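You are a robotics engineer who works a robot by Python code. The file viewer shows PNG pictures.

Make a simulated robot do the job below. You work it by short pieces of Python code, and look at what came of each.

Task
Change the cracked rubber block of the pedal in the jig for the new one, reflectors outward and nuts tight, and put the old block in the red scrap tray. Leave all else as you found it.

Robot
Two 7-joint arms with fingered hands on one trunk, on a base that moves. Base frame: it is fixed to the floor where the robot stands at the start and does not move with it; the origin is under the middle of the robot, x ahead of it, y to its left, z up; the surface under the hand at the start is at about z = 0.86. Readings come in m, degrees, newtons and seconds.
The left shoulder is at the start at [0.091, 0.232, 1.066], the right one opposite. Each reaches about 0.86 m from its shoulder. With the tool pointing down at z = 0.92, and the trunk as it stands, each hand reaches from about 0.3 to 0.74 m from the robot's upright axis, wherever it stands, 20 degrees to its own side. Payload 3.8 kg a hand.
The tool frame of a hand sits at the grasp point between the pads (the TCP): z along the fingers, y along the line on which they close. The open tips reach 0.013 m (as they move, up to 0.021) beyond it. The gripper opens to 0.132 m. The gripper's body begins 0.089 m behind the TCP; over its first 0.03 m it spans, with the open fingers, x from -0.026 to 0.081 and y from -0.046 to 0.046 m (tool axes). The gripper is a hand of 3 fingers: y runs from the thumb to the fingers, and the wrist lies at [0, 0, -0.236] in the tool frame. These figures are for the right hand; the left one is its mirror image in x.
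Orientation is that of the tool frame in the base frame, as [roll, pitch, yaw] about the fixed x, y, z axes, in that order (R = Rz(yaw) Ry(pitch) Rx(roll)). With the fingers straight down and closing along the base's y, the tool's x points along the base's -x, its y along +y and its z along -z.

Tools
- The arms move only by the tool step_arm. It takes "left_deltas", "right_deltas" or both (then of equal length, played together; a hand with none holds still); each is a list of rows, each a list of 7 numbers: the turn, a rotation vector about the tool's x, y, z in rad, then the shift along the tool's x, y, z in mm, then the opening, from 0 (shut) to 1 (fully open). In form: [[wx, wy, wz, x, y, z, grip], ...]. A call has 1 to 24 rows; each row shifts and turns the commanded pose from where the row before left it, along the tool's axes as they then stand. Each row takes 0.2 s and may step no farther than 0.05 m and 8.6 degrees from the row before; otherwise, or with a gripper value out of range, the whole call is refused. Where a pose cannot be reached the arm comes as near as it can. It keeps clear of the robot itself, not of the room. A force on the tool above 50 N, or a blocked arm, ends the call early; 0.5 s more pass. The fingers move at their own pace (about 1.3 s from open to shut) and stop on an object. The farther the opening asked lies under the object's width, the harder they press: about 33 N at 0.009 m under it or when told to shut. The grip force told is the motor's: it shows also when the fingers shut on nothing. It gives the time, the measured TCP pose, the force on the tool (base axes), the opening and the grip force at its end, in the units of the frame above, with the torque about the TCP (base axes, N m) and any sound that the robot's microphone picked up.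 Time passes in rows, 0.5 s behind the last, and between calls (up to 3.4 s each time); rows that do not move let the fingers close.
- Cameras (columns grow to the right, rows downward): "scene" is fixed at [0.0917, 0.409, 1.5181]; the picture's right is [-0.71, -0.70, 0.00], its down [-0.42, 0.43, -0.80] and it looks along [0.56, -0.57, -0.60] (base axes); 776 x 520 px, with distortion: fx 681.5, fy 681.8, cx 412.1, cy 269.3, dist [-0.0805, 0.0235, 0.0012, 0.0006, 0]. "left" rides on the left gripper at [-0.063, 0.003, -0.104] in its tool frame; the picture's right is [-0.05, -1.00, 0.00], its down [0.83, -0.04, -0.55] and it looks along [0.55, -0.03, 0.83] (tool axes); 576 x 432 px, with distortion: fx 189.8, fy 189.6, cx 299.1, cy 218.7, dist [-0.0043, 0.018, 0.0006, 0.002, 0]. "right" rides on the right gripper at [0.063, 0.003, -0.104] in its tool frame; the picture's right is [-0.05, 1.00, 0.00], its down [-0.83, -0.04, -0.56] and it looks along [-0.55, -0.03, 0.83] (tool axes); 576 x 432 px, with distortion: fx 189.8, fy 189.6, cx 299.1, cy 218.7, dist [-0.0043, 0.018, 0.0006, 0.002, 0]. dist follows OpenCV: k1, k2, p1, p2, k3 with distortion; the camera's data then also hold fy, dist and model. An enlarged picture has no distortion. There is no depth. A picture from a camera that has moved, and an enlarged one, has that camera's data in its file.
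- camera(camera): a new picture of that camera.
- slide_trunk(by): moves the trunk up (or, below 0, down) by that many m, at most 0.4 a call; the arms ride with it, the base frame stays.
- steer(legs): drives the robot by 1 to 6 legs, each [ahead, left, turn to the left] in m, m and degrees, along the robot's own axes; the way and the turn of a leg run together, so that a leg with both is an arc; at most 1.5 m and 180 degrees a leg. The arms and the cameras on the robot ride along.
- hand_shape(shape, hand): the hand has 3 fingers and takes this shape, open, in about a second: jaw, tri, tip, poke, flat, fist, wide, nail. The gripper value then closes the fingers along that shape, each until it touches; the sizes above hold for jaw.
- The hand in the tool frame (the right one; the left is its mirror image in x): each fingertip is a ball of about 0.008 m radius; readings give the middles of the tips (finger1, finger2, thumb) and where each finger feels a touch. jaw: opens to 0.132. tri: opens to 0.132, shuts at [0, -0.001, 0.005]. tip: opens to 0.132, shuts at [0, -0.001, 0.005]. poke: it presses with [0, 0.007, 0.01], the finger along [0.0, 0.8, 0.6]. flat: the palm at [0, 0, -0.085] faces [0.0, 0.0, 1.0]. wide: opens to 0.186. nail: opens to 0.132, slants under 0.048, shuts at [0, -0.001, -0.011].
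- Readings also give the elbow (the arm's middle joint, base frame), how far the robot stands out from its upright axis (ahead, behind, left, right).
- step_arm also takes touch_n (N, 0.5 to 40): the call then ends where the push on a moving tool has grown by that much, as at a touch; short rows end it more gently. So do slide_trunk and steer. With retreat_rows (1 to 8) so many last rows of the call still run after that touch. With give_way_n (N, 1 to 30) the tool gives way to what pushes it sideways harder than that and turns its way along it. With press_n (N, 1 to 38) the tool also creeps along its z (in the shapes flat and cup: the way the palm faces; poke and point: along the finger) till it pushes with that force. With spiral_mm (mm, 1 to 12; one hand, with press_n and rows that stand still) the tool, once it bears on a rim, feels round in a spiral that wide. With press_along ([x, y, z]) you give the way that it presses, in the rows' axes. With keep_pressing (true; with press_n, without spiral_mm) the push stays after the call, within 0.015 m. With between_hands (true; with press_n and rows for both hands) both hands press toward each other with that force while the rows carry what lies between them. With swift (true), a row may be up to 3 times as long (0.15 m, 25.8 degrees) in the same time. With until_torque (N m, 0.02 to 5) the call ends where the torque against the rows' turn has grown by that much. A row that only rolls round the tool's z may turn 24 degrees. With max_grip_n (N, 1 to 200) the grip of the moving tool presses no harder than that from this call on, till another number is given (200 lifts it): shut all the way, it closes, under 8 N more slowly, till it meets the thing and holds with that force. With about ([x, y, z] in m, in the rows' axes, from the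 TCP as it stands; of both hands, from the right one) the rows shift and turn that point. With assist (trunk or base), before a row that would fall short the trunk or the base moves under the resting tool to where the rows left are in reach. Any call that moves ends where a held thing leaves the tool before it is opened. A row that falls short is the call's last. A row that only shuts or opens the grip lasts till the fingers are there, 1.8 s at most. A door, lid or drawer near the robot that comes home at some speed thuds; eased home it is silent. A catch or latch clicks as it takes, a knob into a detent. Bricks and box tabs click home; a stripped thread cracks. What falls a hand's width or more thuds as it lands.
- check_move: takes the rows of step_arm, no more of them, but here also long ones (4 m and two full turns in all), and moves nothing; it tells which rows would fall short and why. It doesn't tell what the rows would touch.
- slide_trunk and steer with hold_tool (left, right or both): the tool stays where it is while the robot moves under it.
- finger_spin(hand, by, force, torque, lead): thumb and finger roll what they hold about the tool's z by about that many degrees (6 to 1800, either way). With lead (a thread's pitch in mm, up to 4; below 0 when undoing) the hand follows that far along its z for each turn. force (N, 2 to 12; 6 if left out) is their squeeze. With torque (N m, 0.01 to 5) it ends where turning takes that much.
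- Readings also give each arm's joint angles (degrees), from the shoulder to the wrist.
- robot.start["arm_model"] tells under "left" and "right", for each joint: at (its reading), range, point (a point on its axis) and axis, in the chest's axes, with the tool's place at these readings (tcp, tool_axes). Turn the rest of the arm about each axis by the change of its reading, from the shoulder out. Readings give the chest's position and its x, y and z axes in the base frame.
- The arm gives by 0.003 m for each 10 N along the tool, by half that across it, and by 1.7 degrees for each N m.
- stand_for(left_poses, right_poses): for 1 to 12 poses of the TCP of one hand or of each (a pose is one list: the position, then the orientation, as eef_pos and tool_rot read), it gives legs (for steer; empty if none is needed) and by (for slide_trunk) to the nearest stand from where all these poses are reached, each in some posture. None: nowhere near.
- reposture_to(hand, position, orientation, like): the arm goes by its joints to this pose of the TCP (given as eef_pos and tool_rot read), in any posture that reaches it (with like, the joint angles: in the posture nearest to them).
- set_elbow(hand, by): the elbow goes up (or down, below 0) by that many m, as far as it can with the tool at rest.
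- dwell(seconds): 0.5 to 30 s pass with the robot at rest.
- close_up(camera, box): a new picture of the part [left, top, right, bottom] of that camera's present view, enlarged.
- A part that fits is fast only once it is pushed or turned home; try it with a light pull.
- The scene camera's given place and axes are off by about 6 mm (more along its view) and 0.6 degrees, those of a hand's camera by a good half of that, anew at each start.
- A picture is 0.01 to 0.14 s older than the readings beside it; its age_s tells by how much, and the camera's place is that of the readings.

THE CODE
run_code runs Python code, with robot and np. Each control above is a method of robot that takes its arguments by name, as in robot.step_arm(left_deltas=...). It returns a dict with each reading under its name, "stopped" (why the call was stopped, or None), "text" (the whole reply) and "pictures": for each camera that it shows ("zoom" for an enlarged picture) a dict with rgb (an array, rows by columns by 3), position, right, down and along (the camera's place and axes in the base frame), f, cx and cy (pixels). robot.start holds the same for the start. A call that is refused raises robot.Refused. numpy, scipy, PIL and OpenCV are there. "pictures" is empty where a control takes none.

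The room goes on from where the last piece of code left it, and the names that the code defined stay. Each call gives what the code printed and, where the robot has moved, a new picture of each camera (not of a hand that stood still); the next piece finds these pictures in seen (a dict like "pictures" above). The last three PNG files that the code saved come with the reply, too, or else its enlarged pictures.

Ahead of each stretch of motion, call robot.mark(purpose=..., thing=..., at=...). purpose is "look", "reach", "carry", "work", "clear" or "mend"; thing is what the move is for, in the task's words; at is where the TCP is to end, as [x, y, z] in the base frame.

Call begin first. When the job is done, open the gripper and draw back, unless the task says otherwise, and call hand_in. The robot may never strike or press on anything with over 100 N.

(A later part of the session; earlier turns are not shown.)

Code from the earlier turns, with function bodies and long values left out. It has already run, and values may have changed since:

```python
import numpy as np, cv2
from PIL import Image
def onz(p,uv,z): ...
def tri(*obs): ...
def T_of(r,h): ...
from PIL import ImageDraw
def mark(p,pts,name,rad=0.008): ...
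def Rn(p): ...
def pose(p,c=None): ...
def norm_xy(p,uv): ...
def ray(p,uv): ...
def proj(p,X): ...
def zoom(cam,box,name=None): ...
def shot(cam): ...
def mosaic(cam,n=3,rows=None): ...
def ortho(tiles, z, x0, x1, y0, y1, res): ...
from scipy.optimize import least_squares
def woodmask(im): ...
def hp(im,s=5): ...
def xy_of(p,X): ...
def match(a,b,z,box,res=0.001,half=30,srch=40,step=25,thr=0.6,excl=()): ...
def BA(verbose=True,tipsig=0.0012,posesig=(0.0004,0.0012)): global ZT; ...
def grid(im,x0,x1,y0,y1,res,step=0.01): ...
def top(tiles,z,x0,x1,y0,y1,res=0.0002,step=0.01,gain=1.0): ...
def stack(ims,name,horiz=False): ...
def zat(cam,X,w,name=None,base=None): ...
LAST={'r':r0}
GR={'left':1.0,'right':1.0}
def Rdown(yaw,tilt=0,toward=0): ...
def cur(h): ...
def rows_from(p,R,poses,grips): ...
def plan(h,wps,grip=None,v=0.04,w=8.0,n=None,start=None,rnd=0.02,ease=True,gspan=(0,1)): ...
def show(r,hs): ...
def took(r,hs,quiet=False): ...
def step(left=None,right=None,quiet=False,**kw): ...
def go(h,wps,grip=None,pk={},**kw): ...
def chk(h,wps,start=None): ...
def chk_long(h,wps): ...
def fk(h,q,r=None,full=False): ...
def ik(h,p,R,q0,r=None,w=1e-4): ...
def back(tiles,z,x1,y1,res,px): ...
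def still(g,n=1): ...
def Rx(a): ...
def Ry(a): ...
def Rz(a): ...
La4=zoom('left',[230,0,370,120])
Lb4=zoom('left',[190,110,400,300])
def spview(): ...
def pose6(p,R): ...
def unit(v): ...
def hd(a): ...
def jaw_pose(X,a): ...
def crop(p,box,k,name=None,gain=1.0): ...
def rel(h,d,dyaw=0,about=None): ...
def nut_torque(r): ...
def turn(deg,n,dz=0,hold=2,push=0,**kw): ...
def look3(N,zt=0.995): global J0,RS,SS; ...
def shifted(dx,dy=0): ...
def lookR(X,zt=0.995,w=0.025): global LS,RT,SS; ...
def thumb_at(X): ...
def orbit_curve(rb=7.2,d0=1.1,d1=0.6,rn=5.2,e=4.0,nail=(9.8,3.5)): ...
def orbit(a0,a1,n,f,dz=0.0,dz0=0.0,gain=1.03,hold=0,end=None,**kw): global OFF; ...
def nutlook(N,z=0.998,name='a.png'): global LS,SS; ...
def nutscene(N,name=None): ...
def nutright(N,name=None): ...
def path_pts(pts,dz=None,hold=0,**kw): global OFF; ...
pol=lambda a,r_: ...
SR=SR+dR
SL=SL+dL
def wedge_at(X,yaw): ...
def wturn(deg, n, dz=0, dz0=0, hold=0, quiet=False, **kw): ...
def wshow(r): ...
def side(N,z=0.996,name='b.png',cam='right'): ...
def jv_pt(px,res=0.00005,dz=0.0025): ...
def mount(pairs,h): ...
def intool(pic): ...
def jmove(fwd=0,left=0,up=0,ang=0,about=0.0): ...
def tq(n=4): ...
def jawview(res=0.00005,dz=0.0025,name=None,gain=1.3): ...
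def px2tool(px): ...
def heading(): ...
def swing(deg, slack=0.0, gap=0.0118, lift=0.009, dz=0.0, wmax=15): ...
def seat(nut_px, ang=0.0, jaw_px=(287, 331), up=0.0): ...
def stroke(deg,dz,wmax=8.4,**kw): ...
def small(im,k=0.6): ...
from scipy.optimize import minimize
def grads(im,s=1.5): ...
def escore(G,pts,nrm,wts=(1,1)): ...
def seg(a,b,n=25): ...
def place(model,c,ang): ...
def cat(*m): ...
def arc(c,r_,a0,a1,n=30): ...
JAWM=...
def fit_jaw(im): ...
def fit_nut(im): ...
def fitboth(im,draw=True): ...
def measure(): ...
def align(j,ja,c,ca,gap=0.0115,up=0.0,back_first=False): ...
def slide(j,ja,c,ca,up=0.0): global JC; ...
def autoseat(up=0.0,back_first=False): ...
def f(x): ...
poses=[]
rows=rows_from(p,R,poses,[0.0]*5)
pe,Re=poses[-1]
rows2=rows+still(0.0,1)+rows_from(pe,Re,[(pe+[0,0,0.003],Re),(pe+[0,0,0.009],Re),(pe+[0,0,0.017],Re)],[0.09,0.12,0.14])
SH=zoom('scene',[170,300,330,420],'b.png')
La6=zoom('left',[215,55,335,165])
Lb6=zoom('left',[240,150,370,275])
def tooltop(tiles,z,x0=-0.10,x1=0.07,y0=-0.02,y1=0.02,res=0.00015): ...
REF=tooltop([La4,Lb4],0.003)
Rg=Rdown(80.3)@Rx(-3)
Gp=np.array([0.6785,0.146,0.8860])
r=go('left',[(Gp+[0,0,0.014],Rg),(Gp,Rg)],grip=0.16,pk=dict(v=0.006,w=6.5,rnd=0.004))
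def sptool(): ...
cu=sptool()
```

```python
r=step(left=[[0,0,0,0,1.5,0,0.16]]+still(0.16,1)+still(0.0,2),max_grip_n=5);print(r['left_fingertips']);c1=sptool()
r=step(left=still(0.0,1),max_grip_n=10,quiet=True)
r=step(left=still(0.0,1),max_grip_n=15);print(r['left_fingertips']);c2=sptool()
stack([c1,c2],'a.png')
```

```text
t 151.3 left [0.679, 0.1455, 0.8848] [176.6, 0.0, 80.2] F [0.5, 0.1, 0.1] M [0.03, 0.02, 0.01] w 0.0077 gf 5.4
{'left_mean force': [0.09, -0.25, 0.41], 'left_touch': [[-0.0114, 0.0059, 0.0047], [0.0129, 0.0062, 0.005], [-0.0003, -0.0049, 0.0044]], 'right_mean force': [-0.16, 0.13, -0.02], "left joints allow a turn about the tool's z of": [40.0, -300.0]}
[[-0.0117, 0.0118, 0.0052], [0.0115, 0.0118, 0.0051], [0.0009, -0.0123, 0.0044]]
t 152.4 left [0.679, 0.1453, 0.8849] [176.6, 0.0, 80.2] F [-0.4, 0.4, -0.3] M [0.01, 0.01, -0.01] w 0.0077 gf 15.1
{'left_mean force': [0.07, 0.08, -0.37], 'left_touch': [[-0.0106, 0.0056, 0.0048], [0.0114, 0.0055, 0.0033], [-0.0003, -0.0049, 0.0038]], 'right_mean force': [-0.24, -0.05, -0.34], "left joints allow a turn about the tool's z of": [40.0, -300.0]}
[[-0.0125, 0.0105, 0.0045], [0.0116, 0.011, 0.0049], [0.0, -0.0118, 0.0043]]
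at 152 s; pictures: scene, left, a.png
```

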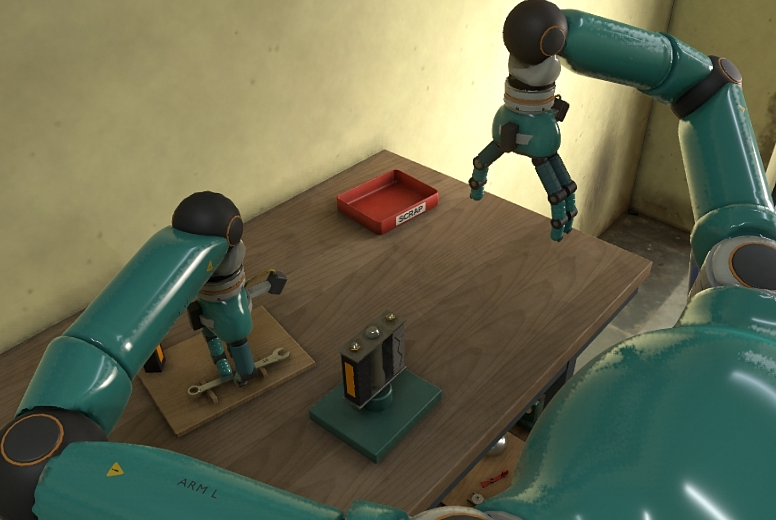

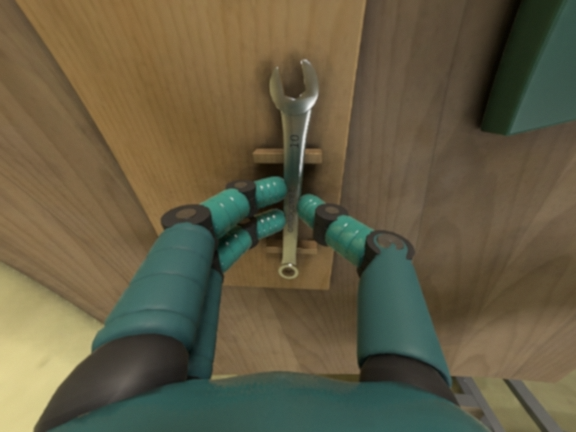

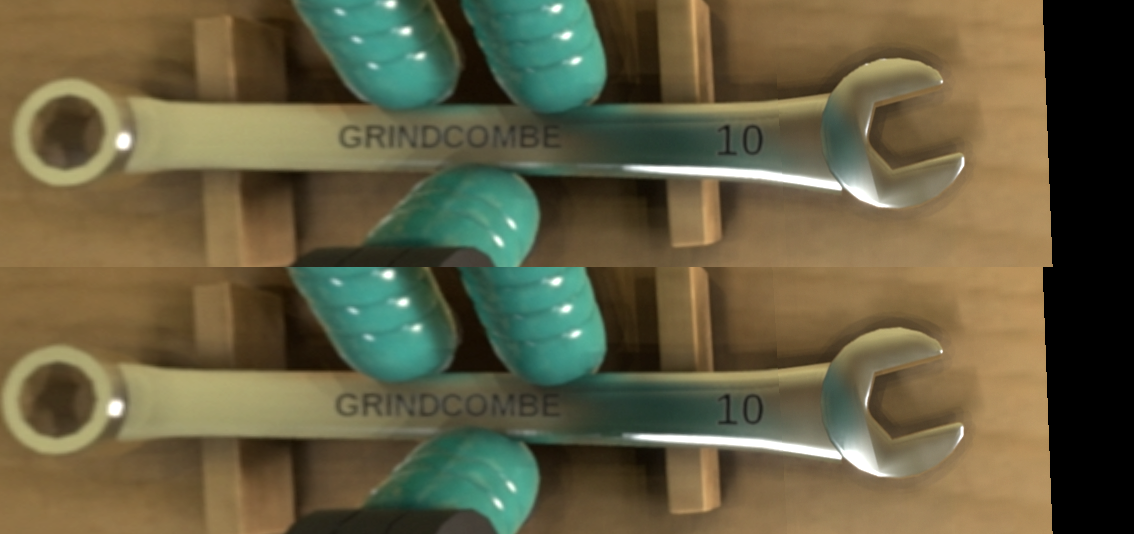

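```python
JN=unit([0.0,0.059,-0.998]);JD=unit([-0.970,0.242,0.0143]);n_=JN;d_=unit(JD-n_*(JD@n_));l_=np.cross(n_,d_)
JI=np.array([-0.0655,-0.0002,0.004]);EOFF=0.0009*d_+0.0012*l_;JBOX=[240,36,348,117]
def jawview(res=0.00005,dz=0.0025,name=None,gain=1.3):
    z=intool(zoom('left',JBOX));c=JI+n_*dz
    a=np.arange(0.016,-0.012,-res);b=np.arange(0.014,-0.014,-res)
    uv=proj(z,c+a[:,None,None]*d_+b[None,:,None]*l_).astype(np.float32)
    im=np.clip(cv2.remap(z['rgb'],uv[...,0],uv[...,1],cv2.INTER_LINEAR)*gain,0,255).astype(np.uint8)
    if name: Image.fromarray(im).save(name)
    return im
def fit_jaw(im):
    G_,_=grads(im);f=lambda x:-escore(G_,*place(JAWM,x,-(x[0]-280)*0.044),(1,0.3))
    b=min(((f((u,v)),u,v) for u in range(230,340,3) for v in range(290,370,3)));s=minimize(f,b[1:],method='Nelder-Mead');return s.x,-(s.x[0]-280)*0.044
im=jawview();j,ja=fit_jaw(im);print(j,ja);JC=px2tool(j);i0=im
aL=-73.3-1.1
pre=jaw_pose(np.r_[SL+[0.0003,0.0005],0.9975]-0.014*hd(aL),aL)
p,R=cur('left')
wps=[(p+[0,0,0.03],R),([0.62,0.17,0.99],R),(pre[0]+[0.012,0.015,0.015],pre[1]),pre]
robot.mark(purpose='carry',thing='spanner to the left nut',at=[float(v) for v in pre[0]])
r=go('left',wps,pk=dict(v=0.022,rnd=0.025));print(r['left_fingertips'])
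j,ja,c,ca,o=measure();stack([o,Image.fromarray(i0)],'a.png',True);side(SL)
```

```text
[277.8649 332.7336] 0.09394380072880472
t 155.4 left [0.5109, 0.154, 1.0045] [176.6, 0.0, 91.7] F [-0.1, -0.6, -0.7] M [0.02, -0.01, 0.03] w 0.0078 gf 15.1
{'left_touch': [[-0.0117, 0.0048, 0.0054], [0.0122, 0.0059, 0.0045], [-0.0003, -0.0049, 0.0033]], "left joints allow a turn about the tool's z of": [80.0, -280.0]}
[[-0.0125, 0.0105, 0.0045], [0.0127, 0.0102, 0.0041], [-0.0008, -0.0123, 0.0039]]
jaw [274.  322.1] 0.3 nut [293.2  76.4] -0.4
at 155 s; pictures: scene, left, a.png, b.png
```

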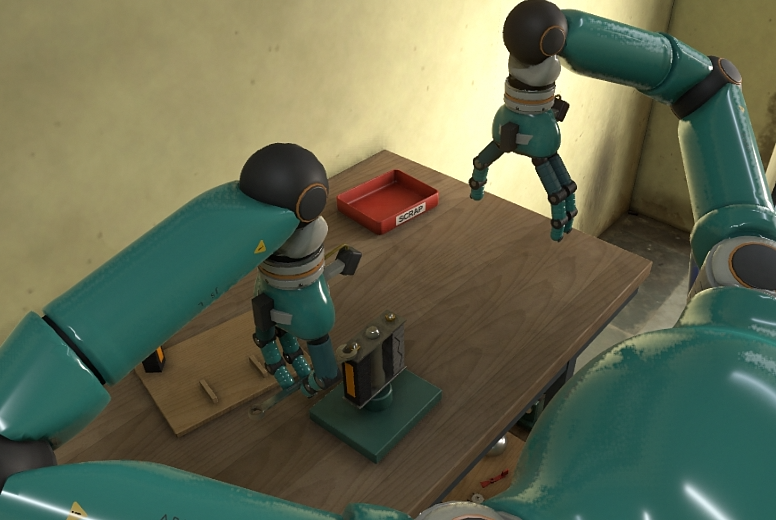

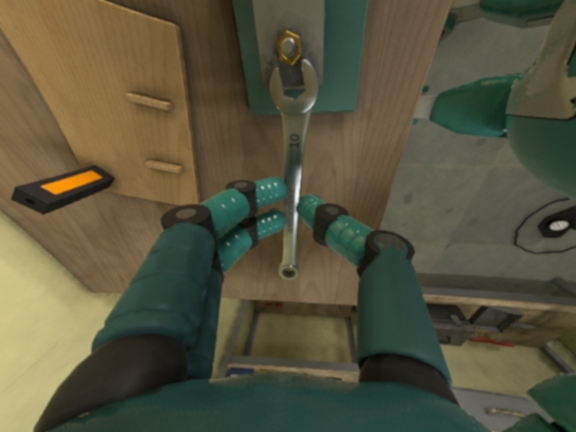

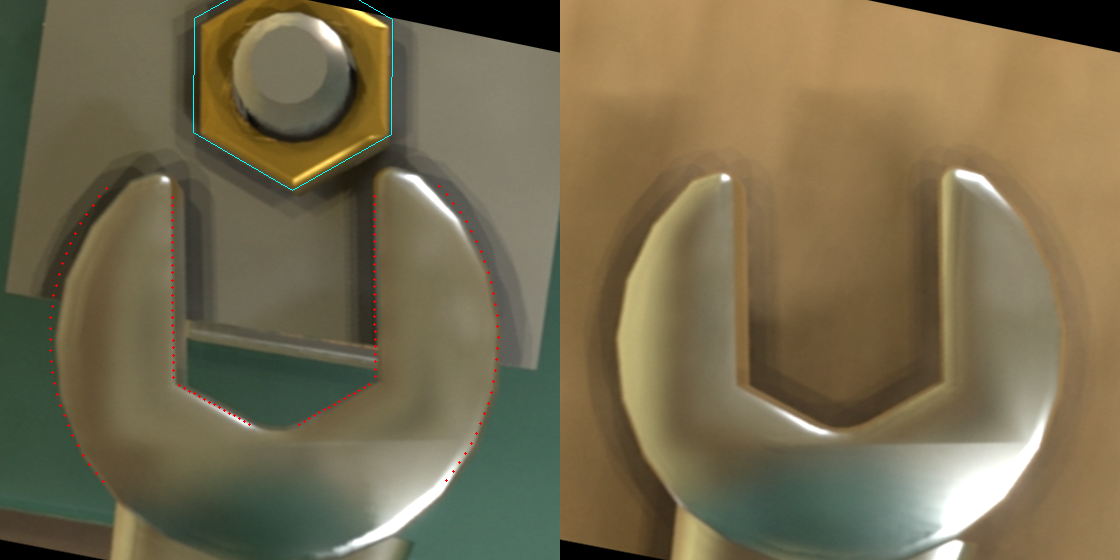

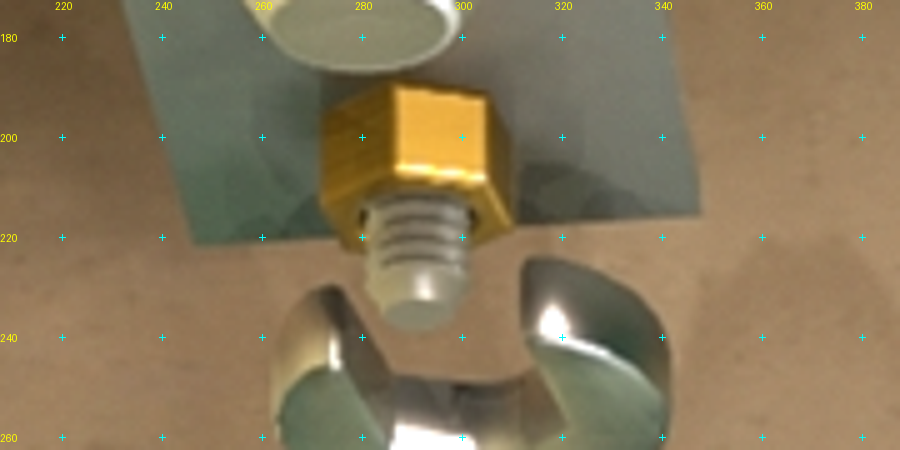

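```python
zl=zoom('left',JBOX);ZR=zat('right',np.r_[SL,0.996],96)
def jv2pic(px): return tuple(proj(intool(zl),JI+n_*0.0025+(0.016-px[1]*5e-5)*d_+(0.014-px[0]*5e-5)*l_))
for n,a,b in [('tipL',(168,178),(275,244)),('tipR',(382,170),(314,241)),('nut rf',(391,22),(304,208.5)),('nut rr',(391,131),(310,217)),('stud',(290,66),(291,235))]:
    print(n,*tri((zl,jv2pic(a)),(ZR,b)))
p,R=cur('left');print(p+R@JC,pre[0])
```

```text
tipL [0.5215 0.0843 0.9989] [0.0, 0.0]
tipR [0.5107 0.081  0.9995] [0.0002, 0.0002]
nut rf [0.5132 0.0728 0.9948] [0.0003, 0.0003]
nut rr [0.5114 0.0784 0.9946] [0.0002, 0.0002]
stud [0.517  0.0772 0.9996] [0.0001, 0.0001]
[0.5142 0.0886 1.0005] [0.5111 0.1554 1.0015]
at 155 s; pictures: 462_zoom.png, 464_zoom.png
```

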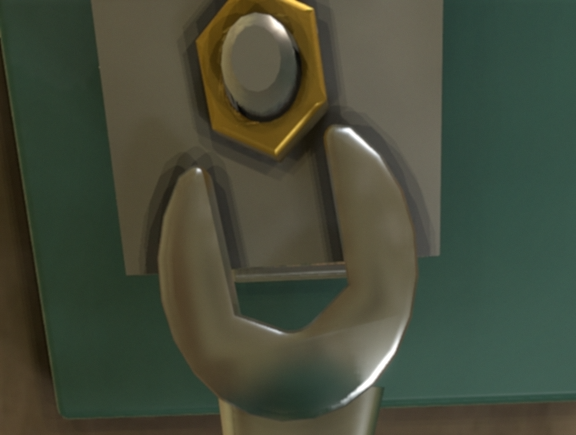

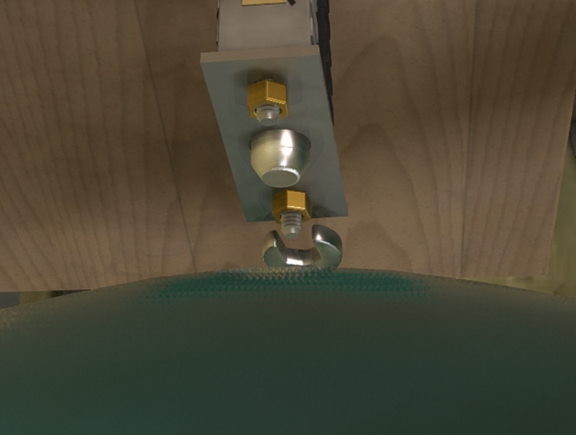

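```python
def ringcheck():
    z=zoom('left',[241,234,337,306]);im=z['rgb'];return im
robot.mark(purpose='work',thing='unscrew the left nut',at=[float(v) for v in jaw_pose(np.r_[SL,0.997],68)[0]])
p,R=cur('left');chk_long('left',[jaw_pose(np.r_[SL,0.997],a) for a in (-74,-30,20,69,20,-40,-115)])
ims=[]
r,o=autoseat(up=-0.0035);ims.append(small(np.array(o),0.5));s0=side(SL,name=None)
if not r['stopped']:
    r=stroke(69-heading(),0.0006);ims.append(small(jawview(),0.5));print(r['left_touch'])
    r=swing(-183,slack=0.0006,wmax=12)
    j,ja,c,ca,o=measure();ims.append(small(np.array(o),0.5))
stack(ims,'a.png',True);stack([s0,side(SL,name=None)],'b.png')
```

```text
every row is in reach
left fingertips at the last pose, as now bent (base frame): [[0.56, 0.113, 0.995], [0.575, 0.131, 0.996], [0.549, 0.136, 0.995]]
jaw [274.2 322.2] 0.3 nut [294.8  77.8] 5.6
jaw [273.9 322.3] 0.3 nut [284.1  82.3] -7.1
jaw [262.4 321. ] 0.8 nut [253.7 102.8] -1.0
slide None [-0.9, 0.8, 0.0] [0.5168, 0.1438, 0.9995]
stroke None heading 68.9 F [-0.3, 0.3, -0.1] T -0.04 [0.4815, 0.0212, 0.9983] {}
[[-0.0118, 0.0053, 0.0041], [0.0113, 0.0062, 0.004], [-0.0007, -0.0049, 0.0041]]
t 167.7 left [0.5615, 0.1416, 1.0003] [176.2, 0.4, 51.9] F [0.5, 1.0, -0.6] M [0.02, -0.02, -0.01] w 0.0079 gf 14.8
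{'left_touch': [[-0.0109, 0.0051, 0.0043], [0.0117, 0.0065, 0.0042], [0.0008, -0.0053, 0.0043]], "left joints allow a turn about the tool's z of": [30.0, -320.0]}
jaw [288.1 328.5] -0.4 nut [275.2  63.1] 2.0
at 168 s; pictures: scene, left, a.png, b.png
```

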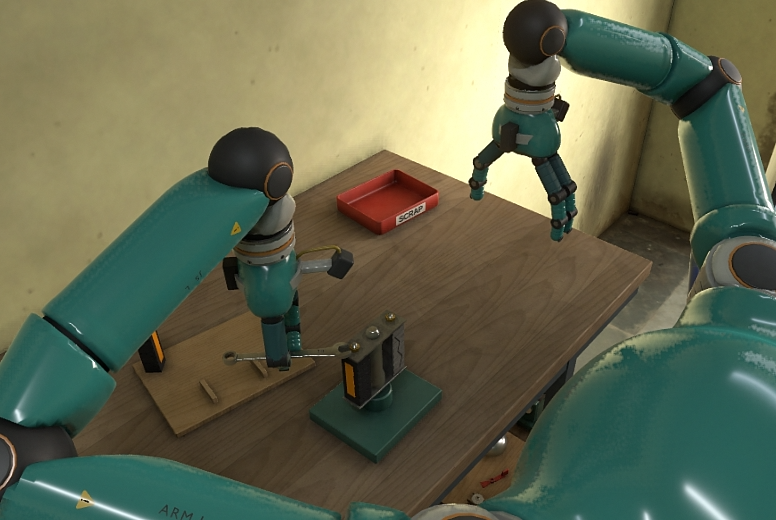

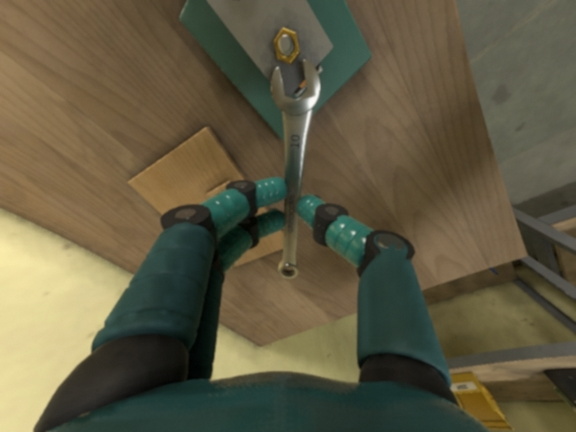

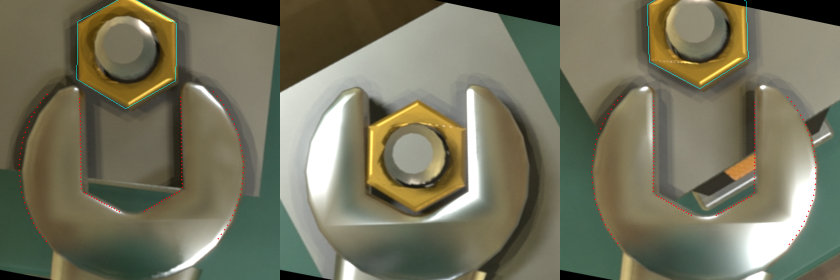

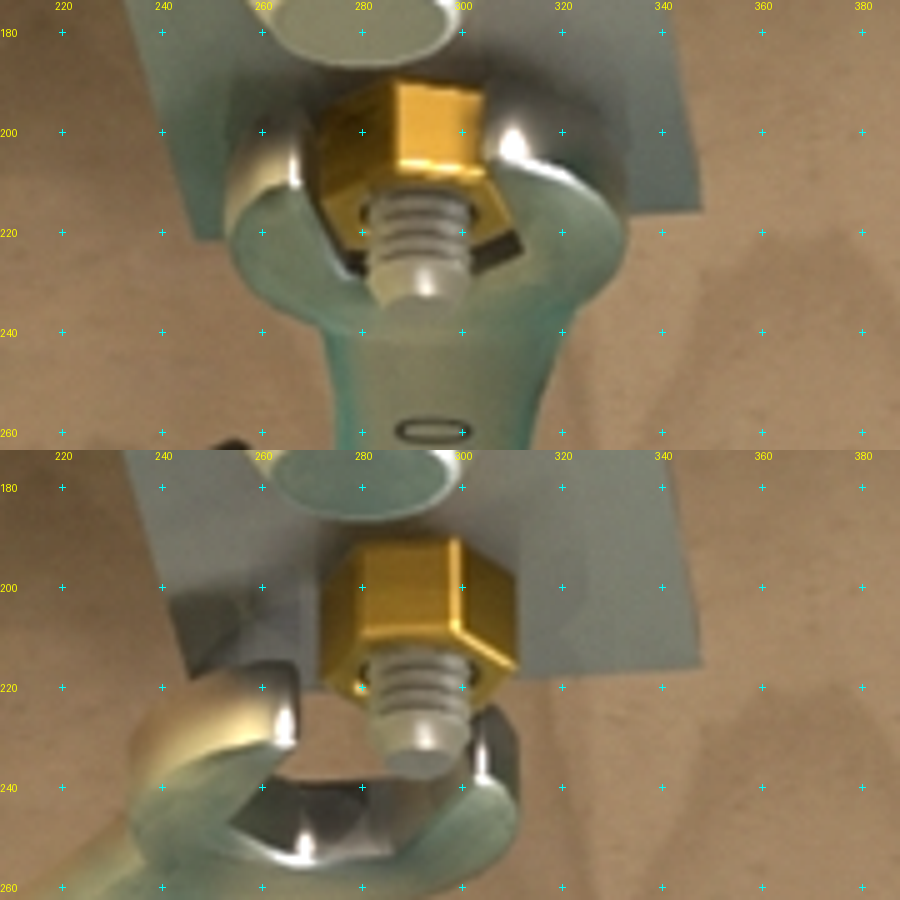

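```python
def fit_nut(im,verbose=False):
    f_=im.astype(np.float32)+4;ratio=cv2.GaussianBlur(f_[...,2]/f_[...,0],(0,0),1.2);gold=((ratio<0.45)&(f_[...,0]>60)).astype(np.uint8)
    gold=cv2.morphologyEx(gold,cv2.MORPH_OPEN,np.ones((7,7)));gold[260:]=0
    n,lab,st,ce=cv2.connectedComponentsWithStats(cv2.morphologyEx(gold,cv2.MORPH_CLOSE,np.ones((9,9))))
    if n<2: return None,None
    k=1+np.argmax(st[1:,4]*(ce[1:,1]<190))
    hull=cv2.convexHull(np.argwhere((lab==k)&(gold>0))[:,::-1].astype(np.int32))[:,0].astype(float)
    valid=cv2.erode(np.pad((im.sum(-1)>0).astype(np.uint8),8),np.ones((15,15)))[8:-8,8:-8]
    B=np.vstack([np.linspace(hull[i],hull[(i+1)%len(hull)],max(2,int(np.linalg.norm(hull[i]-hull[(i+1)%len(hull)])/2)),endpoint=False) for i in range(len(hull))])
    B=B[valid[B[:,1].astype(int),B[:,0].astype(int)]>0]
    def res(x):
        nn=np.array([[np.cos(np.radians(a-x[2])),np.sin(np.radians(a-x[2]))] for a in range(0,360,60)]);return ((B-x[:2])@nn.T).max(1)-x[3]
    c0=np.array([(B[:,0].min()+B[:,0].max())/2,B[:,1].max()-112])
    s=min((least_squares(res,np.r_[c0,a,99],loss='soft_l1',f_scale=1.0) for a in (-20,0,20)),key=lambda s:s.cost)
    fit_nut.size=s.x[3];fit_nut.rms=np.sqrt(np.mean(s.fun**2))
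    return s.x[:2],(s.x[2]+30)%60-30
def measure():
    im=jawview();j,ja,c,ca,o=fitboth(im);print('   nut half-width %.1f rms %.1f'%(fit_nut.size,fit_nut.rms))
    if fit_nut.rms>3 or not 90<fit_nut.size<108: o.save('a.png');raise RuntimeError('bad fit')
    return j,ja,c,ca,o
def fitboth(im):
    j,ja=fit_jaw(im);c,ca=fit_nut(im);o=Image.fromarray(im).copy();d=ImageDraw.Draw(o)
    for u,v in place(JAWM,j,ja)[0]: d.ellipse([u-1,v-1,u+1,v+1],fill=(255,0,0))
    if c is not None:
        hv=np.array([fit_nut.size*1.1547*np.array([np.sin(np.radians(a)),np.cos(np.radians(a))]) for a in range(0,420,60)]);d.line([tuple(q) for q in place((hv,hv),c,ca)[0]],fill=(0,255,255))
    print('jaw',j.round(1),round(ja,1),'nut',None if c is None else c.round(1),None if c is None else round(ca,1),end='');return j,ja,c,ca,o
j,ja,c,ca,o=measure();o.save('a.png')
```

```text
jaw [287.8 327.7] -0.3 nut [275.5  62.4] 1.9   nut half-width 96.9 rms 0.9
at 168 s; pictures: a.png
```

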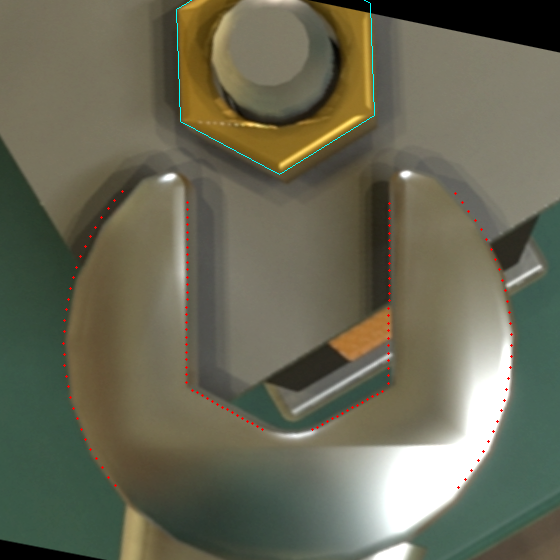

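```python
ims=[]
for k in range(3):
    r,o=autoseat();ims.append(small(np.array(o),0.35))
    if r['stopped']: ims.append(small(jawview(),0.35));break
    r=stroke(69.5-heading(),0.00075);ims.append(small(jawview(),0.35));print(r['left_touch'])
    if r['stopped'] or None in r['left_touch']: break
    if k<2: r=swing(-182,slack=0.0008,wmax=12)
stack(ims,'a.png',True);side(SL)
```

```text
jaw [287.8 327.8] -0.3 nut [275.4  62.4] 1.9   nut half-width 96.8 rms 0.9
jaw [284.4 327.1] -0.2 nut [290.3  88.8] -0.2   nut half-width 97.3 rms 1.1
slide None [1.0, -0.5, -0.3] [0.5539, 0.1316, 0.9997]
stroke None heading 69.7 F [-0.3, -0.4, 1.0] T -0.03 [0.4789, 0.0229, 0.9984] {}
[[-0.0116, 0.0054, 0.0051], [0.0121, 0.0053, 0.0044], [0.0001, -0.0053, 0.0041]]
t 179.5 left [0.5594, 0.1418, 1.0006] [176.9, -0.8, 53.8] F [0.5, 0.1, 0.3] M [0.02, 0.02, -0.02] w 0.0071 gf 15.3
{'left_touch': [[-0.0111, 0.005, 0.0051], [0.0122, 0.0053, 0.0044], [0.0, -0.0065, 0.0037]], "left joints allow a turn about the tool's z of": [40.0, -320.0]}
jaw [288.  323.6] -0.4 nut [280.4  62.1] -0.7   nut half-width 97.7 rms 0.8
jaw [299.6 328. ] -0.9 nut [293.1 102.1] -0.4   nut half-width 97.3 rms 0.9
jaw [298.2 328.3] -0.8 nut [288.7  92. ] -1.1   nut half-width 98.4 rms 0.9
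slide None [0.1, 1.3, -0.6] [0.5561, 0.1296, 1.0012]
stroke None heading 69.6 F [-0.3, 0.7, 0.2] T -0.08 [0.4805, 0.0215, 0.9995] {}
[[-0.011, 0.0052, 0.005], [0.0114, 0.0061, 0.0045], [0.0001, -0.0057, 0.0045]]
t 192.7 left [0.5619, 0.1417, 0.9997] [176.5, 0.2, 53.7] F [0.0, -0.2, -0.9] M [-0.02, -0.03, -0.02] w 0.0075 gf 14.8
{'left_touch': [[-0.0112, 0.0052, 0.0046], [0.0117, 0.0057, 0.0038], [0.0002, -0.0058, 0.0044]], "left joints allow a turn about the tool's z of": [40.0, -320.0]}
jaw [293.9 328. ] -0.6 nut [313.5  76.9] -0.4   nut half-width 97.9 rms 1.0
jaw [298.9 330.8] -0.8 nut [301.5 107.2] -0.5   nut half-width 98.1 rms 1.0
slide None [-0.1, 1.7, -0.9] [0.5553, 0.13, 0.9999]
stroke None heading 69.6 F [1.4, 0.7, -0.5] T -0.02 [0.479, 0.022, 0.9997] {}
[[-0.0107, 0.0052, 0.0049], [0.0121, 0.0054, 0.0046], [0.0003, -0.0065, 0.0034]]
at 200 s; pictures: scene, left, a.png, b.png
```

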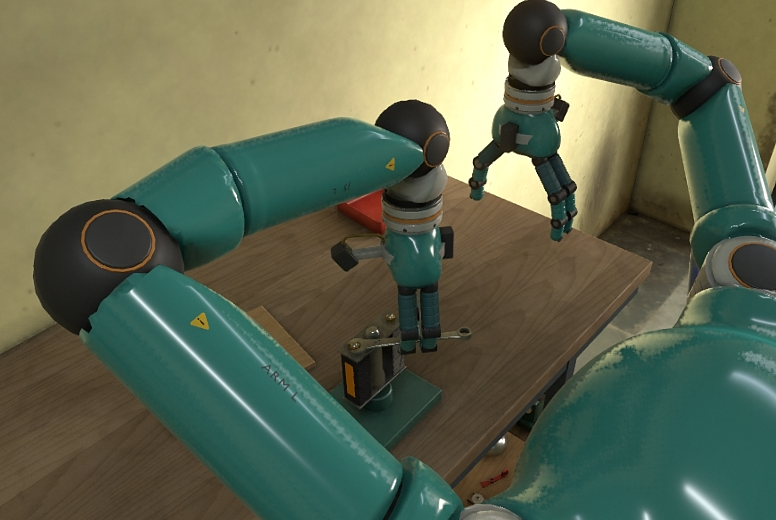

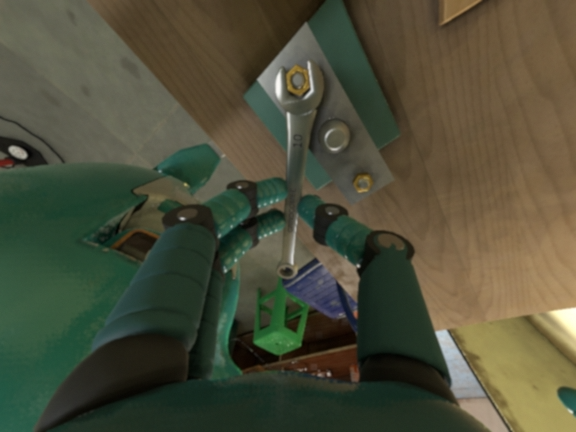

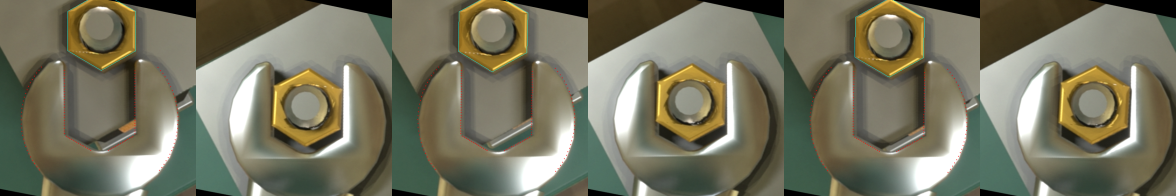

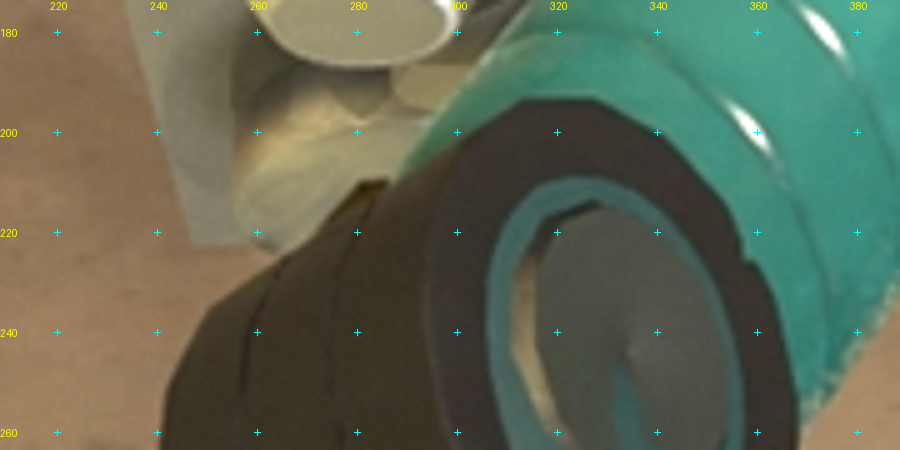

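```python
p,R=cur('left');a=heading()
w0=(p-0.014*hd(a)+[0,0,0.002],R)
Rg=Rdown(85)@Rx(-3.3);Gp=np.array([0.6810,0.151,0.8855])
wps=[(p-0.022*hd(a)+[0,0,0.025],Rz(-10)@R),([0.50,0.11,1.04],Rdown(165)@Rx(-3.3)),([0.63,0.165,1.0],Rdown(100)@Rx(-3.3)),(Gp+[0,0,0.04],Rg),(Gp+[0,0,0.008],Rg)]
rows=plan('left',[w0],n=2,ease=False)+plan('left',wps,start=w0,v=0.033,w=8.0,rnd=0.02);print(len(rows))
print(robot.check_move(left_deltas=rows[:24])['text'])
robot.mark(purpose='carry',thing='spanner back to its rests',at=[float(v) for v in Gp])
if len(rows)>24:
    r=step(left=rows[:len(rows)-4],quiet=True);r=step(left=rows[-4:])
else: r=step(left=rows)
stack([spview(),sptool()],'a.png')
```

```text
24
every row is in reach
left fingertips at the last pose, as now bent (base frame): [[0.691, 0.139, 0.889], [0.694, 0.163, 0.889], [0.67, 0.153, 0.889]]
t 204.8 left [0.6801, 0.1522, 0.8935] [176.5, 0.2, 85.0] F [0.1, -0.1, -1.0] M [-0.01, 0.0, -0.03] w 0.007 gf 15.3
{'left_touch': [[-0.0115, 0.0053, 0.0049], [0.0126, 0.0057, 0.0043], [0.0002, -0.0066, 0.0039]], "left joints allow a turn about the tool's z of": [40.0, -300.0]}
at 205 s; pictures: scene, left, a.png
```

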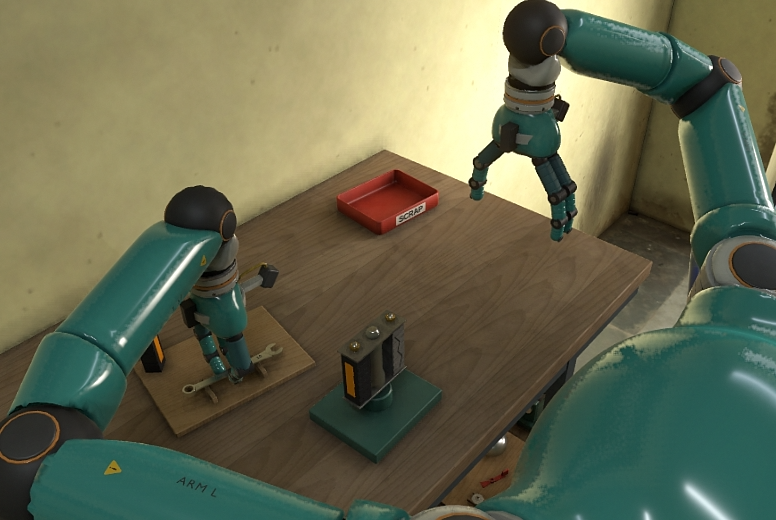

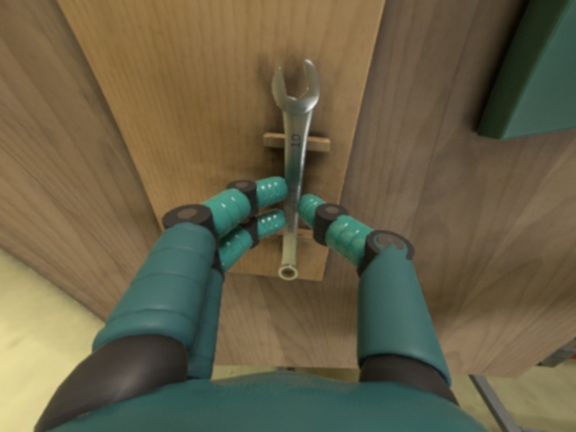

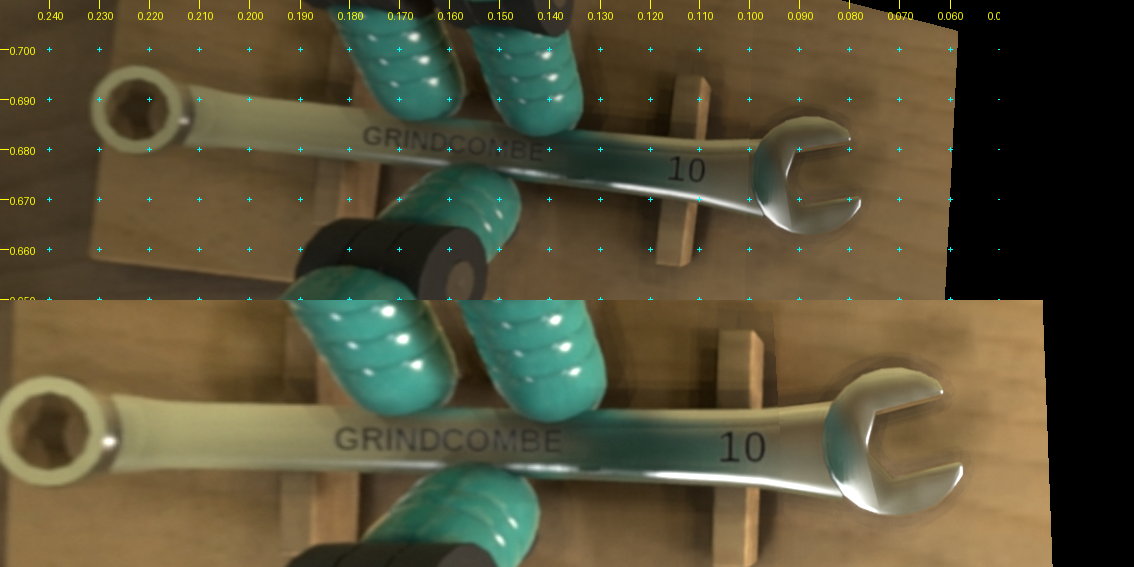

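```python
r=go('left',[rel('left',[0,-0.0008,-0.011])],pk=dict(n=6,ease=False),touch_n=2.5)
r=step(left=[[0,0,0,0,0,0,0.1],[0,0,0,0,0,0,0.17]],quiet=True)
SPN=LAST['r'];sp_a=zoom('left',[230,15,370,135]);sp_b=zoom('left',[190,120,400,300]);stack([top([sp_a,sp_b],0.8833,0.65,0.71,0.05,0.25),tooltop([sp_a,sp_b],0.003)],'a.png')
r=took(robot.hand_shape(shape='jaw',hand='right'),[],True);GR['right']=1.0
p,R=cur('left')
rl=plan('left',[(p+[0,0,0.045],R),([0.61,0.22,1.0],Rdown(170)),([0.50,0.25,1.0],Rdown(277))],grip=0.45,v=0.025,w=10.5,rnd=0.03,gspan=(0.2,0.8));print(len(rl))
rr_=still(1.0,6)+plan('right',[([0.527,-0.03,1.045],Rdown(275)),(np.r_[SR,1.021],Rdown(275))],grip=0.15,n=len(rl)-6,rnd=0.03)
print(robot.check_move(left_deltas=rl,right_deltas=rr_)['text'])
```

```text
STOPPED stopped in row 6 (left hand): the force on the tool changed by as much as was asked; the commanded pose now lies on the row's line, as far along as the tool got
t 206.7 left [0.683, 0.1503, 0.8846] [176.5, 0.2, 85.0] F [-0.1, 0.7, 0.9] M [-0.01, 0.01, 0.03] w 0.0071 gf 14.7
{'left_touch': [[-0.0105, 0.0055, 0.0047], [0.0124, 0.0057, 0.0032], [0.0002, -0.0053, 0.0044]], "left joints allow a turn about the tool's z of": [40.0, -300.0], 'stopped in row 6 (left hand)': "the force on the tool changed by as much as was asked; the commanded pose now lies on the row's line, as far along as the tool got"}
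22
every row is in reach
left fingertips at the last pose, as now bent (base frame): [[0.478, 0.26, 0.997], [0.482, 0.236, 0.997], [0.52, 0.253, 0.998]]
right fingertips at the last pose, as now bent (base frame): [[0.452, -0.004, 1.016], [0.45, 0.02, 1.016], [0.6, 0.021, 1.017]]
at 209 s; pictures: scene, right, left, a.png
```

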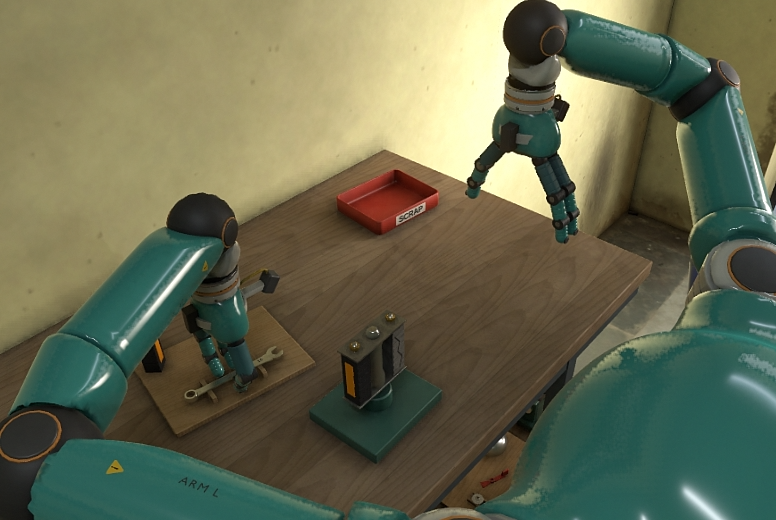

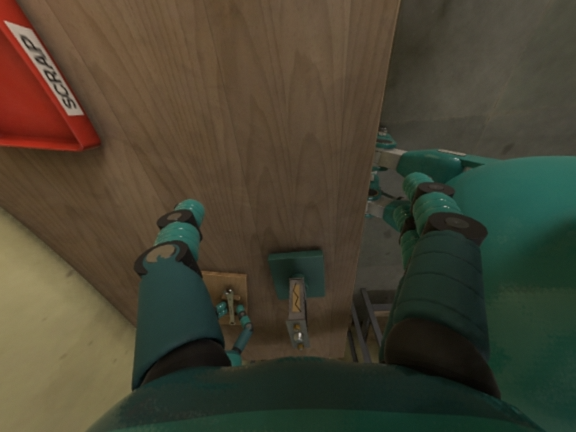

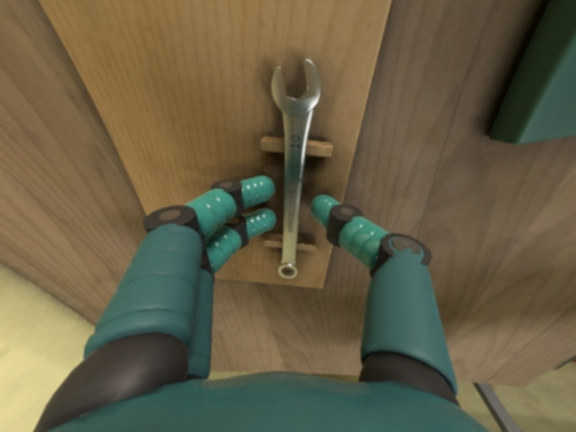

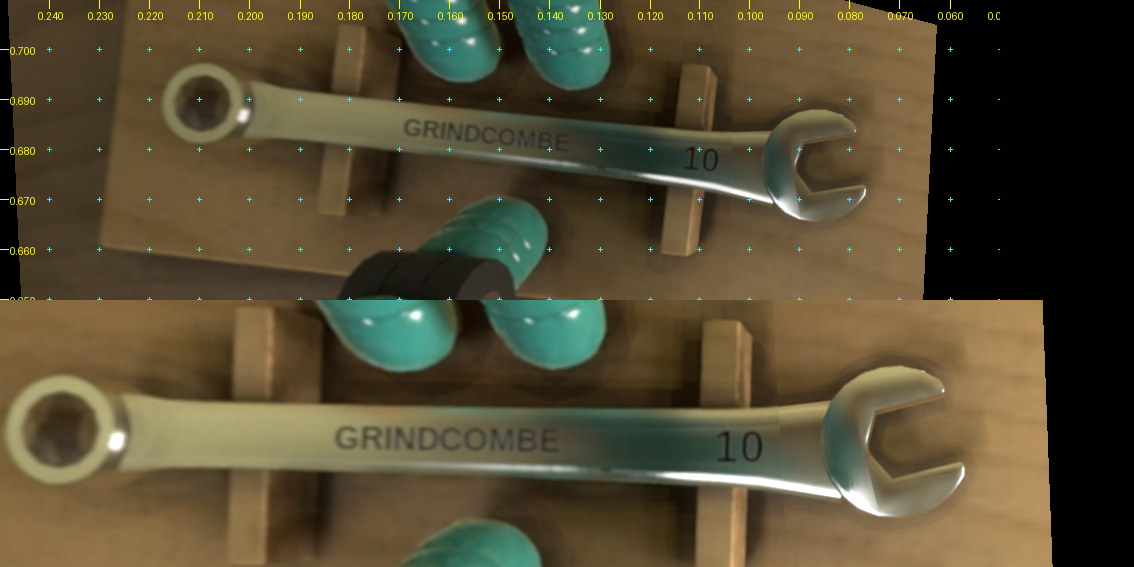

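```python
robot.mark(purpose='reach',thing='right nut',at=[float(SR[0]),float(SR[1]),1.006])
r=step(left=rl,right=rr_,swift=True);print(r['right_fingertips'])
def nut_tool(X,name=None,ztop=None):
    # top view of a nut in the right tool's frame, on the level of its top
    p,R=cur('right');t=R.T@(np.array(X)-p);z=zat('right',X,96);q=intool(z);res=0.00007
    a=np.arange(-0.018,0.018,res);Xs=np.stack(np.broadcast_arrays(-a[:,None],a[None,:],t[2] if ztop is None else ztop),-1);uv=proj(q,Xs).astype(np.float32)
    im=Image.fromarray(np.clip(cv2.remap(z['rgb'],uv[...,0],uv[...,1],cv2.INTER_LINEAR)*1.3,0,255).astype(np.uint8));d=ImageDraw.Draw(im);c=0.018/res
    for k in range(-15,16,5): d.line([c+k*1e-3/res,c-4,c+k*1e-3/res,c+4],fill=(255,0,0));d.line([c-4,c+k*1e-3/res,c+4,c+k*1e-3/res],fill=(255,0,0))
    if name: im.save(name)
    return im
nut_tool(np.r_[SR,0.9995],'a.png');nutlook(SR,z=1.002,name='b.png')
```

```text
t 214.0 left [0.4996, 0.2502, 1.0022] [-179.8, 0.2, -82.6] F [-0.3, 0.2, 0.1] M [0.01, -0.03, -0.02] w 0.059 gf 0.2
t 214.0 right [0.5246, 0.0134, 1.0205] [-179.9, -0.3, -85.0] F [-1.2, -0.1, 0.1] M [0.04, 0.0, -0.01] w 0.0219 gf 10.0
{"left joints allow a turn about the tool's z of": [250.0, -100.0], "right joints allow a turn about the tool's z of": [280.0, -80.0]}
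[[0.0122, 0.0167, 0.0042], [-0.0117, 0.016, 0.0037], [0.0008, -0.0159, 0.0022]]
at 214 s; pictures: scene, right, left, a.png, b.png
```

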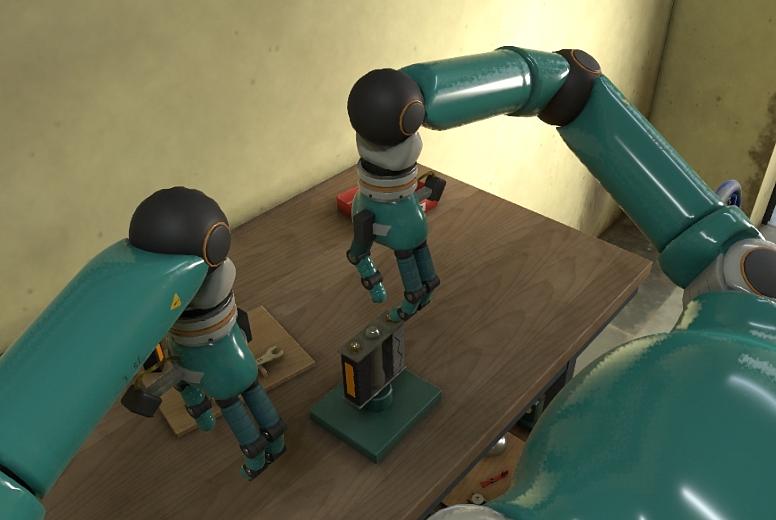

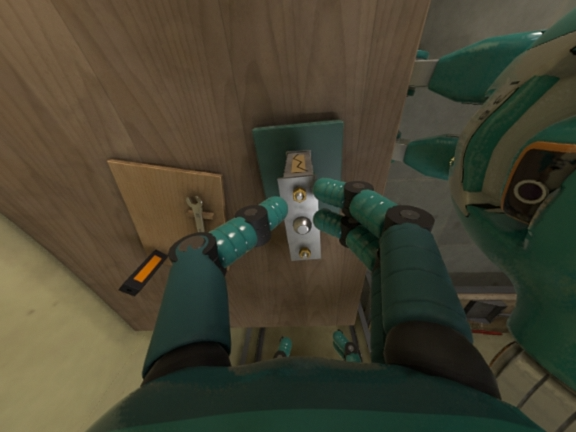

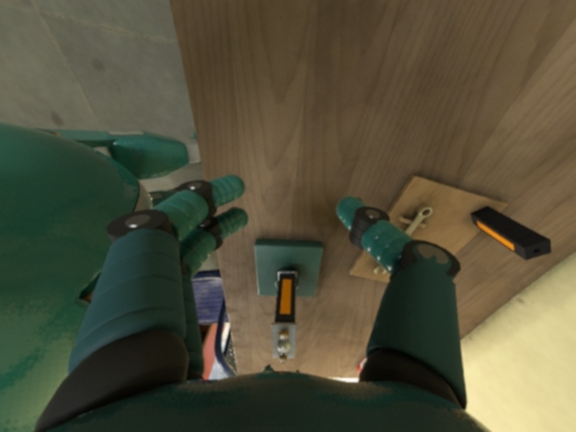

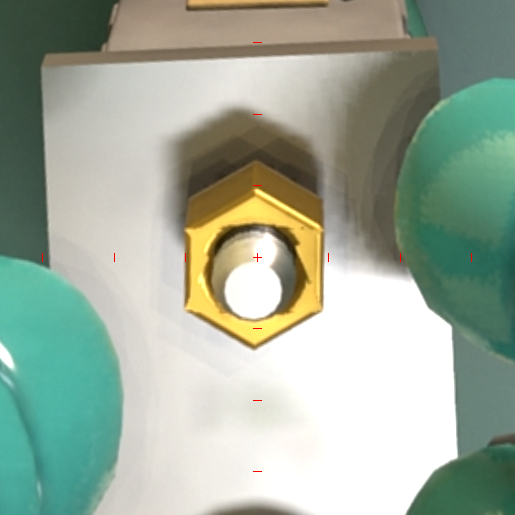

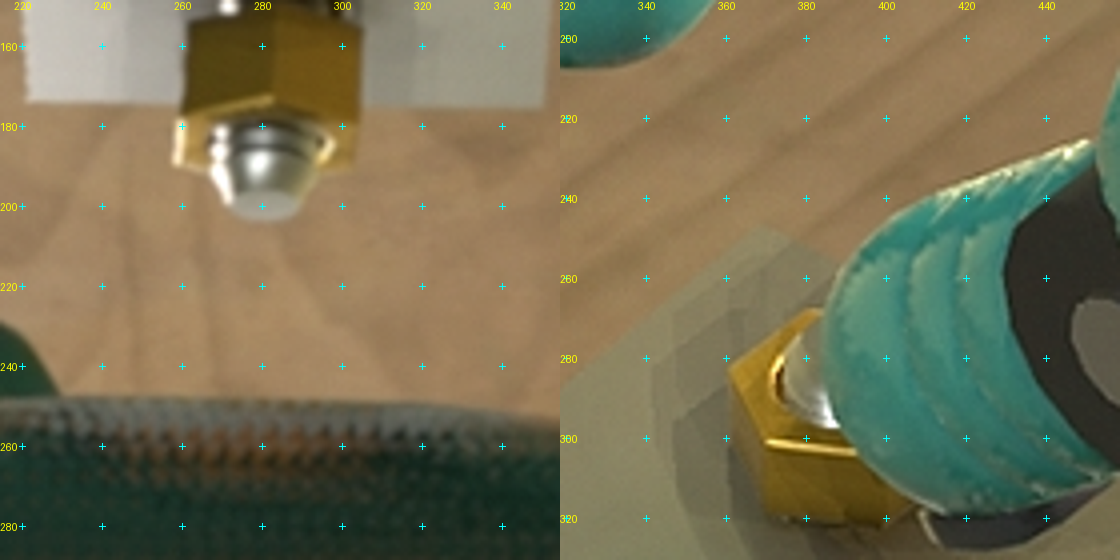

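```python
GR['right']=0.18
r=go('right',[rel('right',[0.0005,0.0012,-0.004]),rel('right',[0.0005,0.0012,-0.0175])],pk=dict(n=8,ease=False,rnd=0),touch_n=3,max_grip_n=7)
print(r['right_fingertips'])
def tshow(r):
    print(r['stopped'] or '','t',r['t'],'yaw %.1f'%(r['right_tool_rot'][2]%360),r['right_eef_pos'],'F',r.get('right_mean force',r['right_ft_force']),'Mz',r['right_moment'][2],'gf',r['right_finger_force'],'\n    tips',(np.array(r['right_fingertips'])*1e3).round(1).tolist(),'touch',[None if t is None else (np.array(t)*1e3).round(1).tolist() for t in r.get('right_touch',[])],{k:v for k,v in r.items() if 'sound' in k or 'heard' in k} or '')
r=step(right=[[0,0,0,0,0,-0.4,0.18]]+still(0.0,2),quiet=True);tshow(r)
a=nut_tool(np.r_[SR,0.9981]);b=nutlook(SR,z=1.0,name=None);stack([a,b.crop((0,0,560,560))],'a.png',True)
```

```text
t 215.9 right [0.5253, 0.0152, 1.0024] [-179.9, -0.2, -85.0] F [0.3, -0.4, 0.2] M [0.01, 0.05, -0.03] w 0.0242 gf 0.1
{"right joints allow a turn about the tool's z of": [280.0, -80.0]}
[[0.0124, 0.0202, 0.0048], [-0.012, 0.0181, 0.005], [-0.0002, -0.0217, 0.0044]]
 t 217.4 yaw 275.1 [0.5248, 0.015, 1.0028] F [-1.5, 0.26, 0.01] Mz 0.03 gf 7.1 
    tips [[12.9, 16.3, 6.0], [-12.6, 16.7, 5.0], [-0.4, -14.5, 4.4]] touch [[6.8, 13.1, 13.3], [-15.4, 15.2, 13.4], [5.0, -15.8, 14.4]]
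at 217 s; pictures: scene, right, a.png
```

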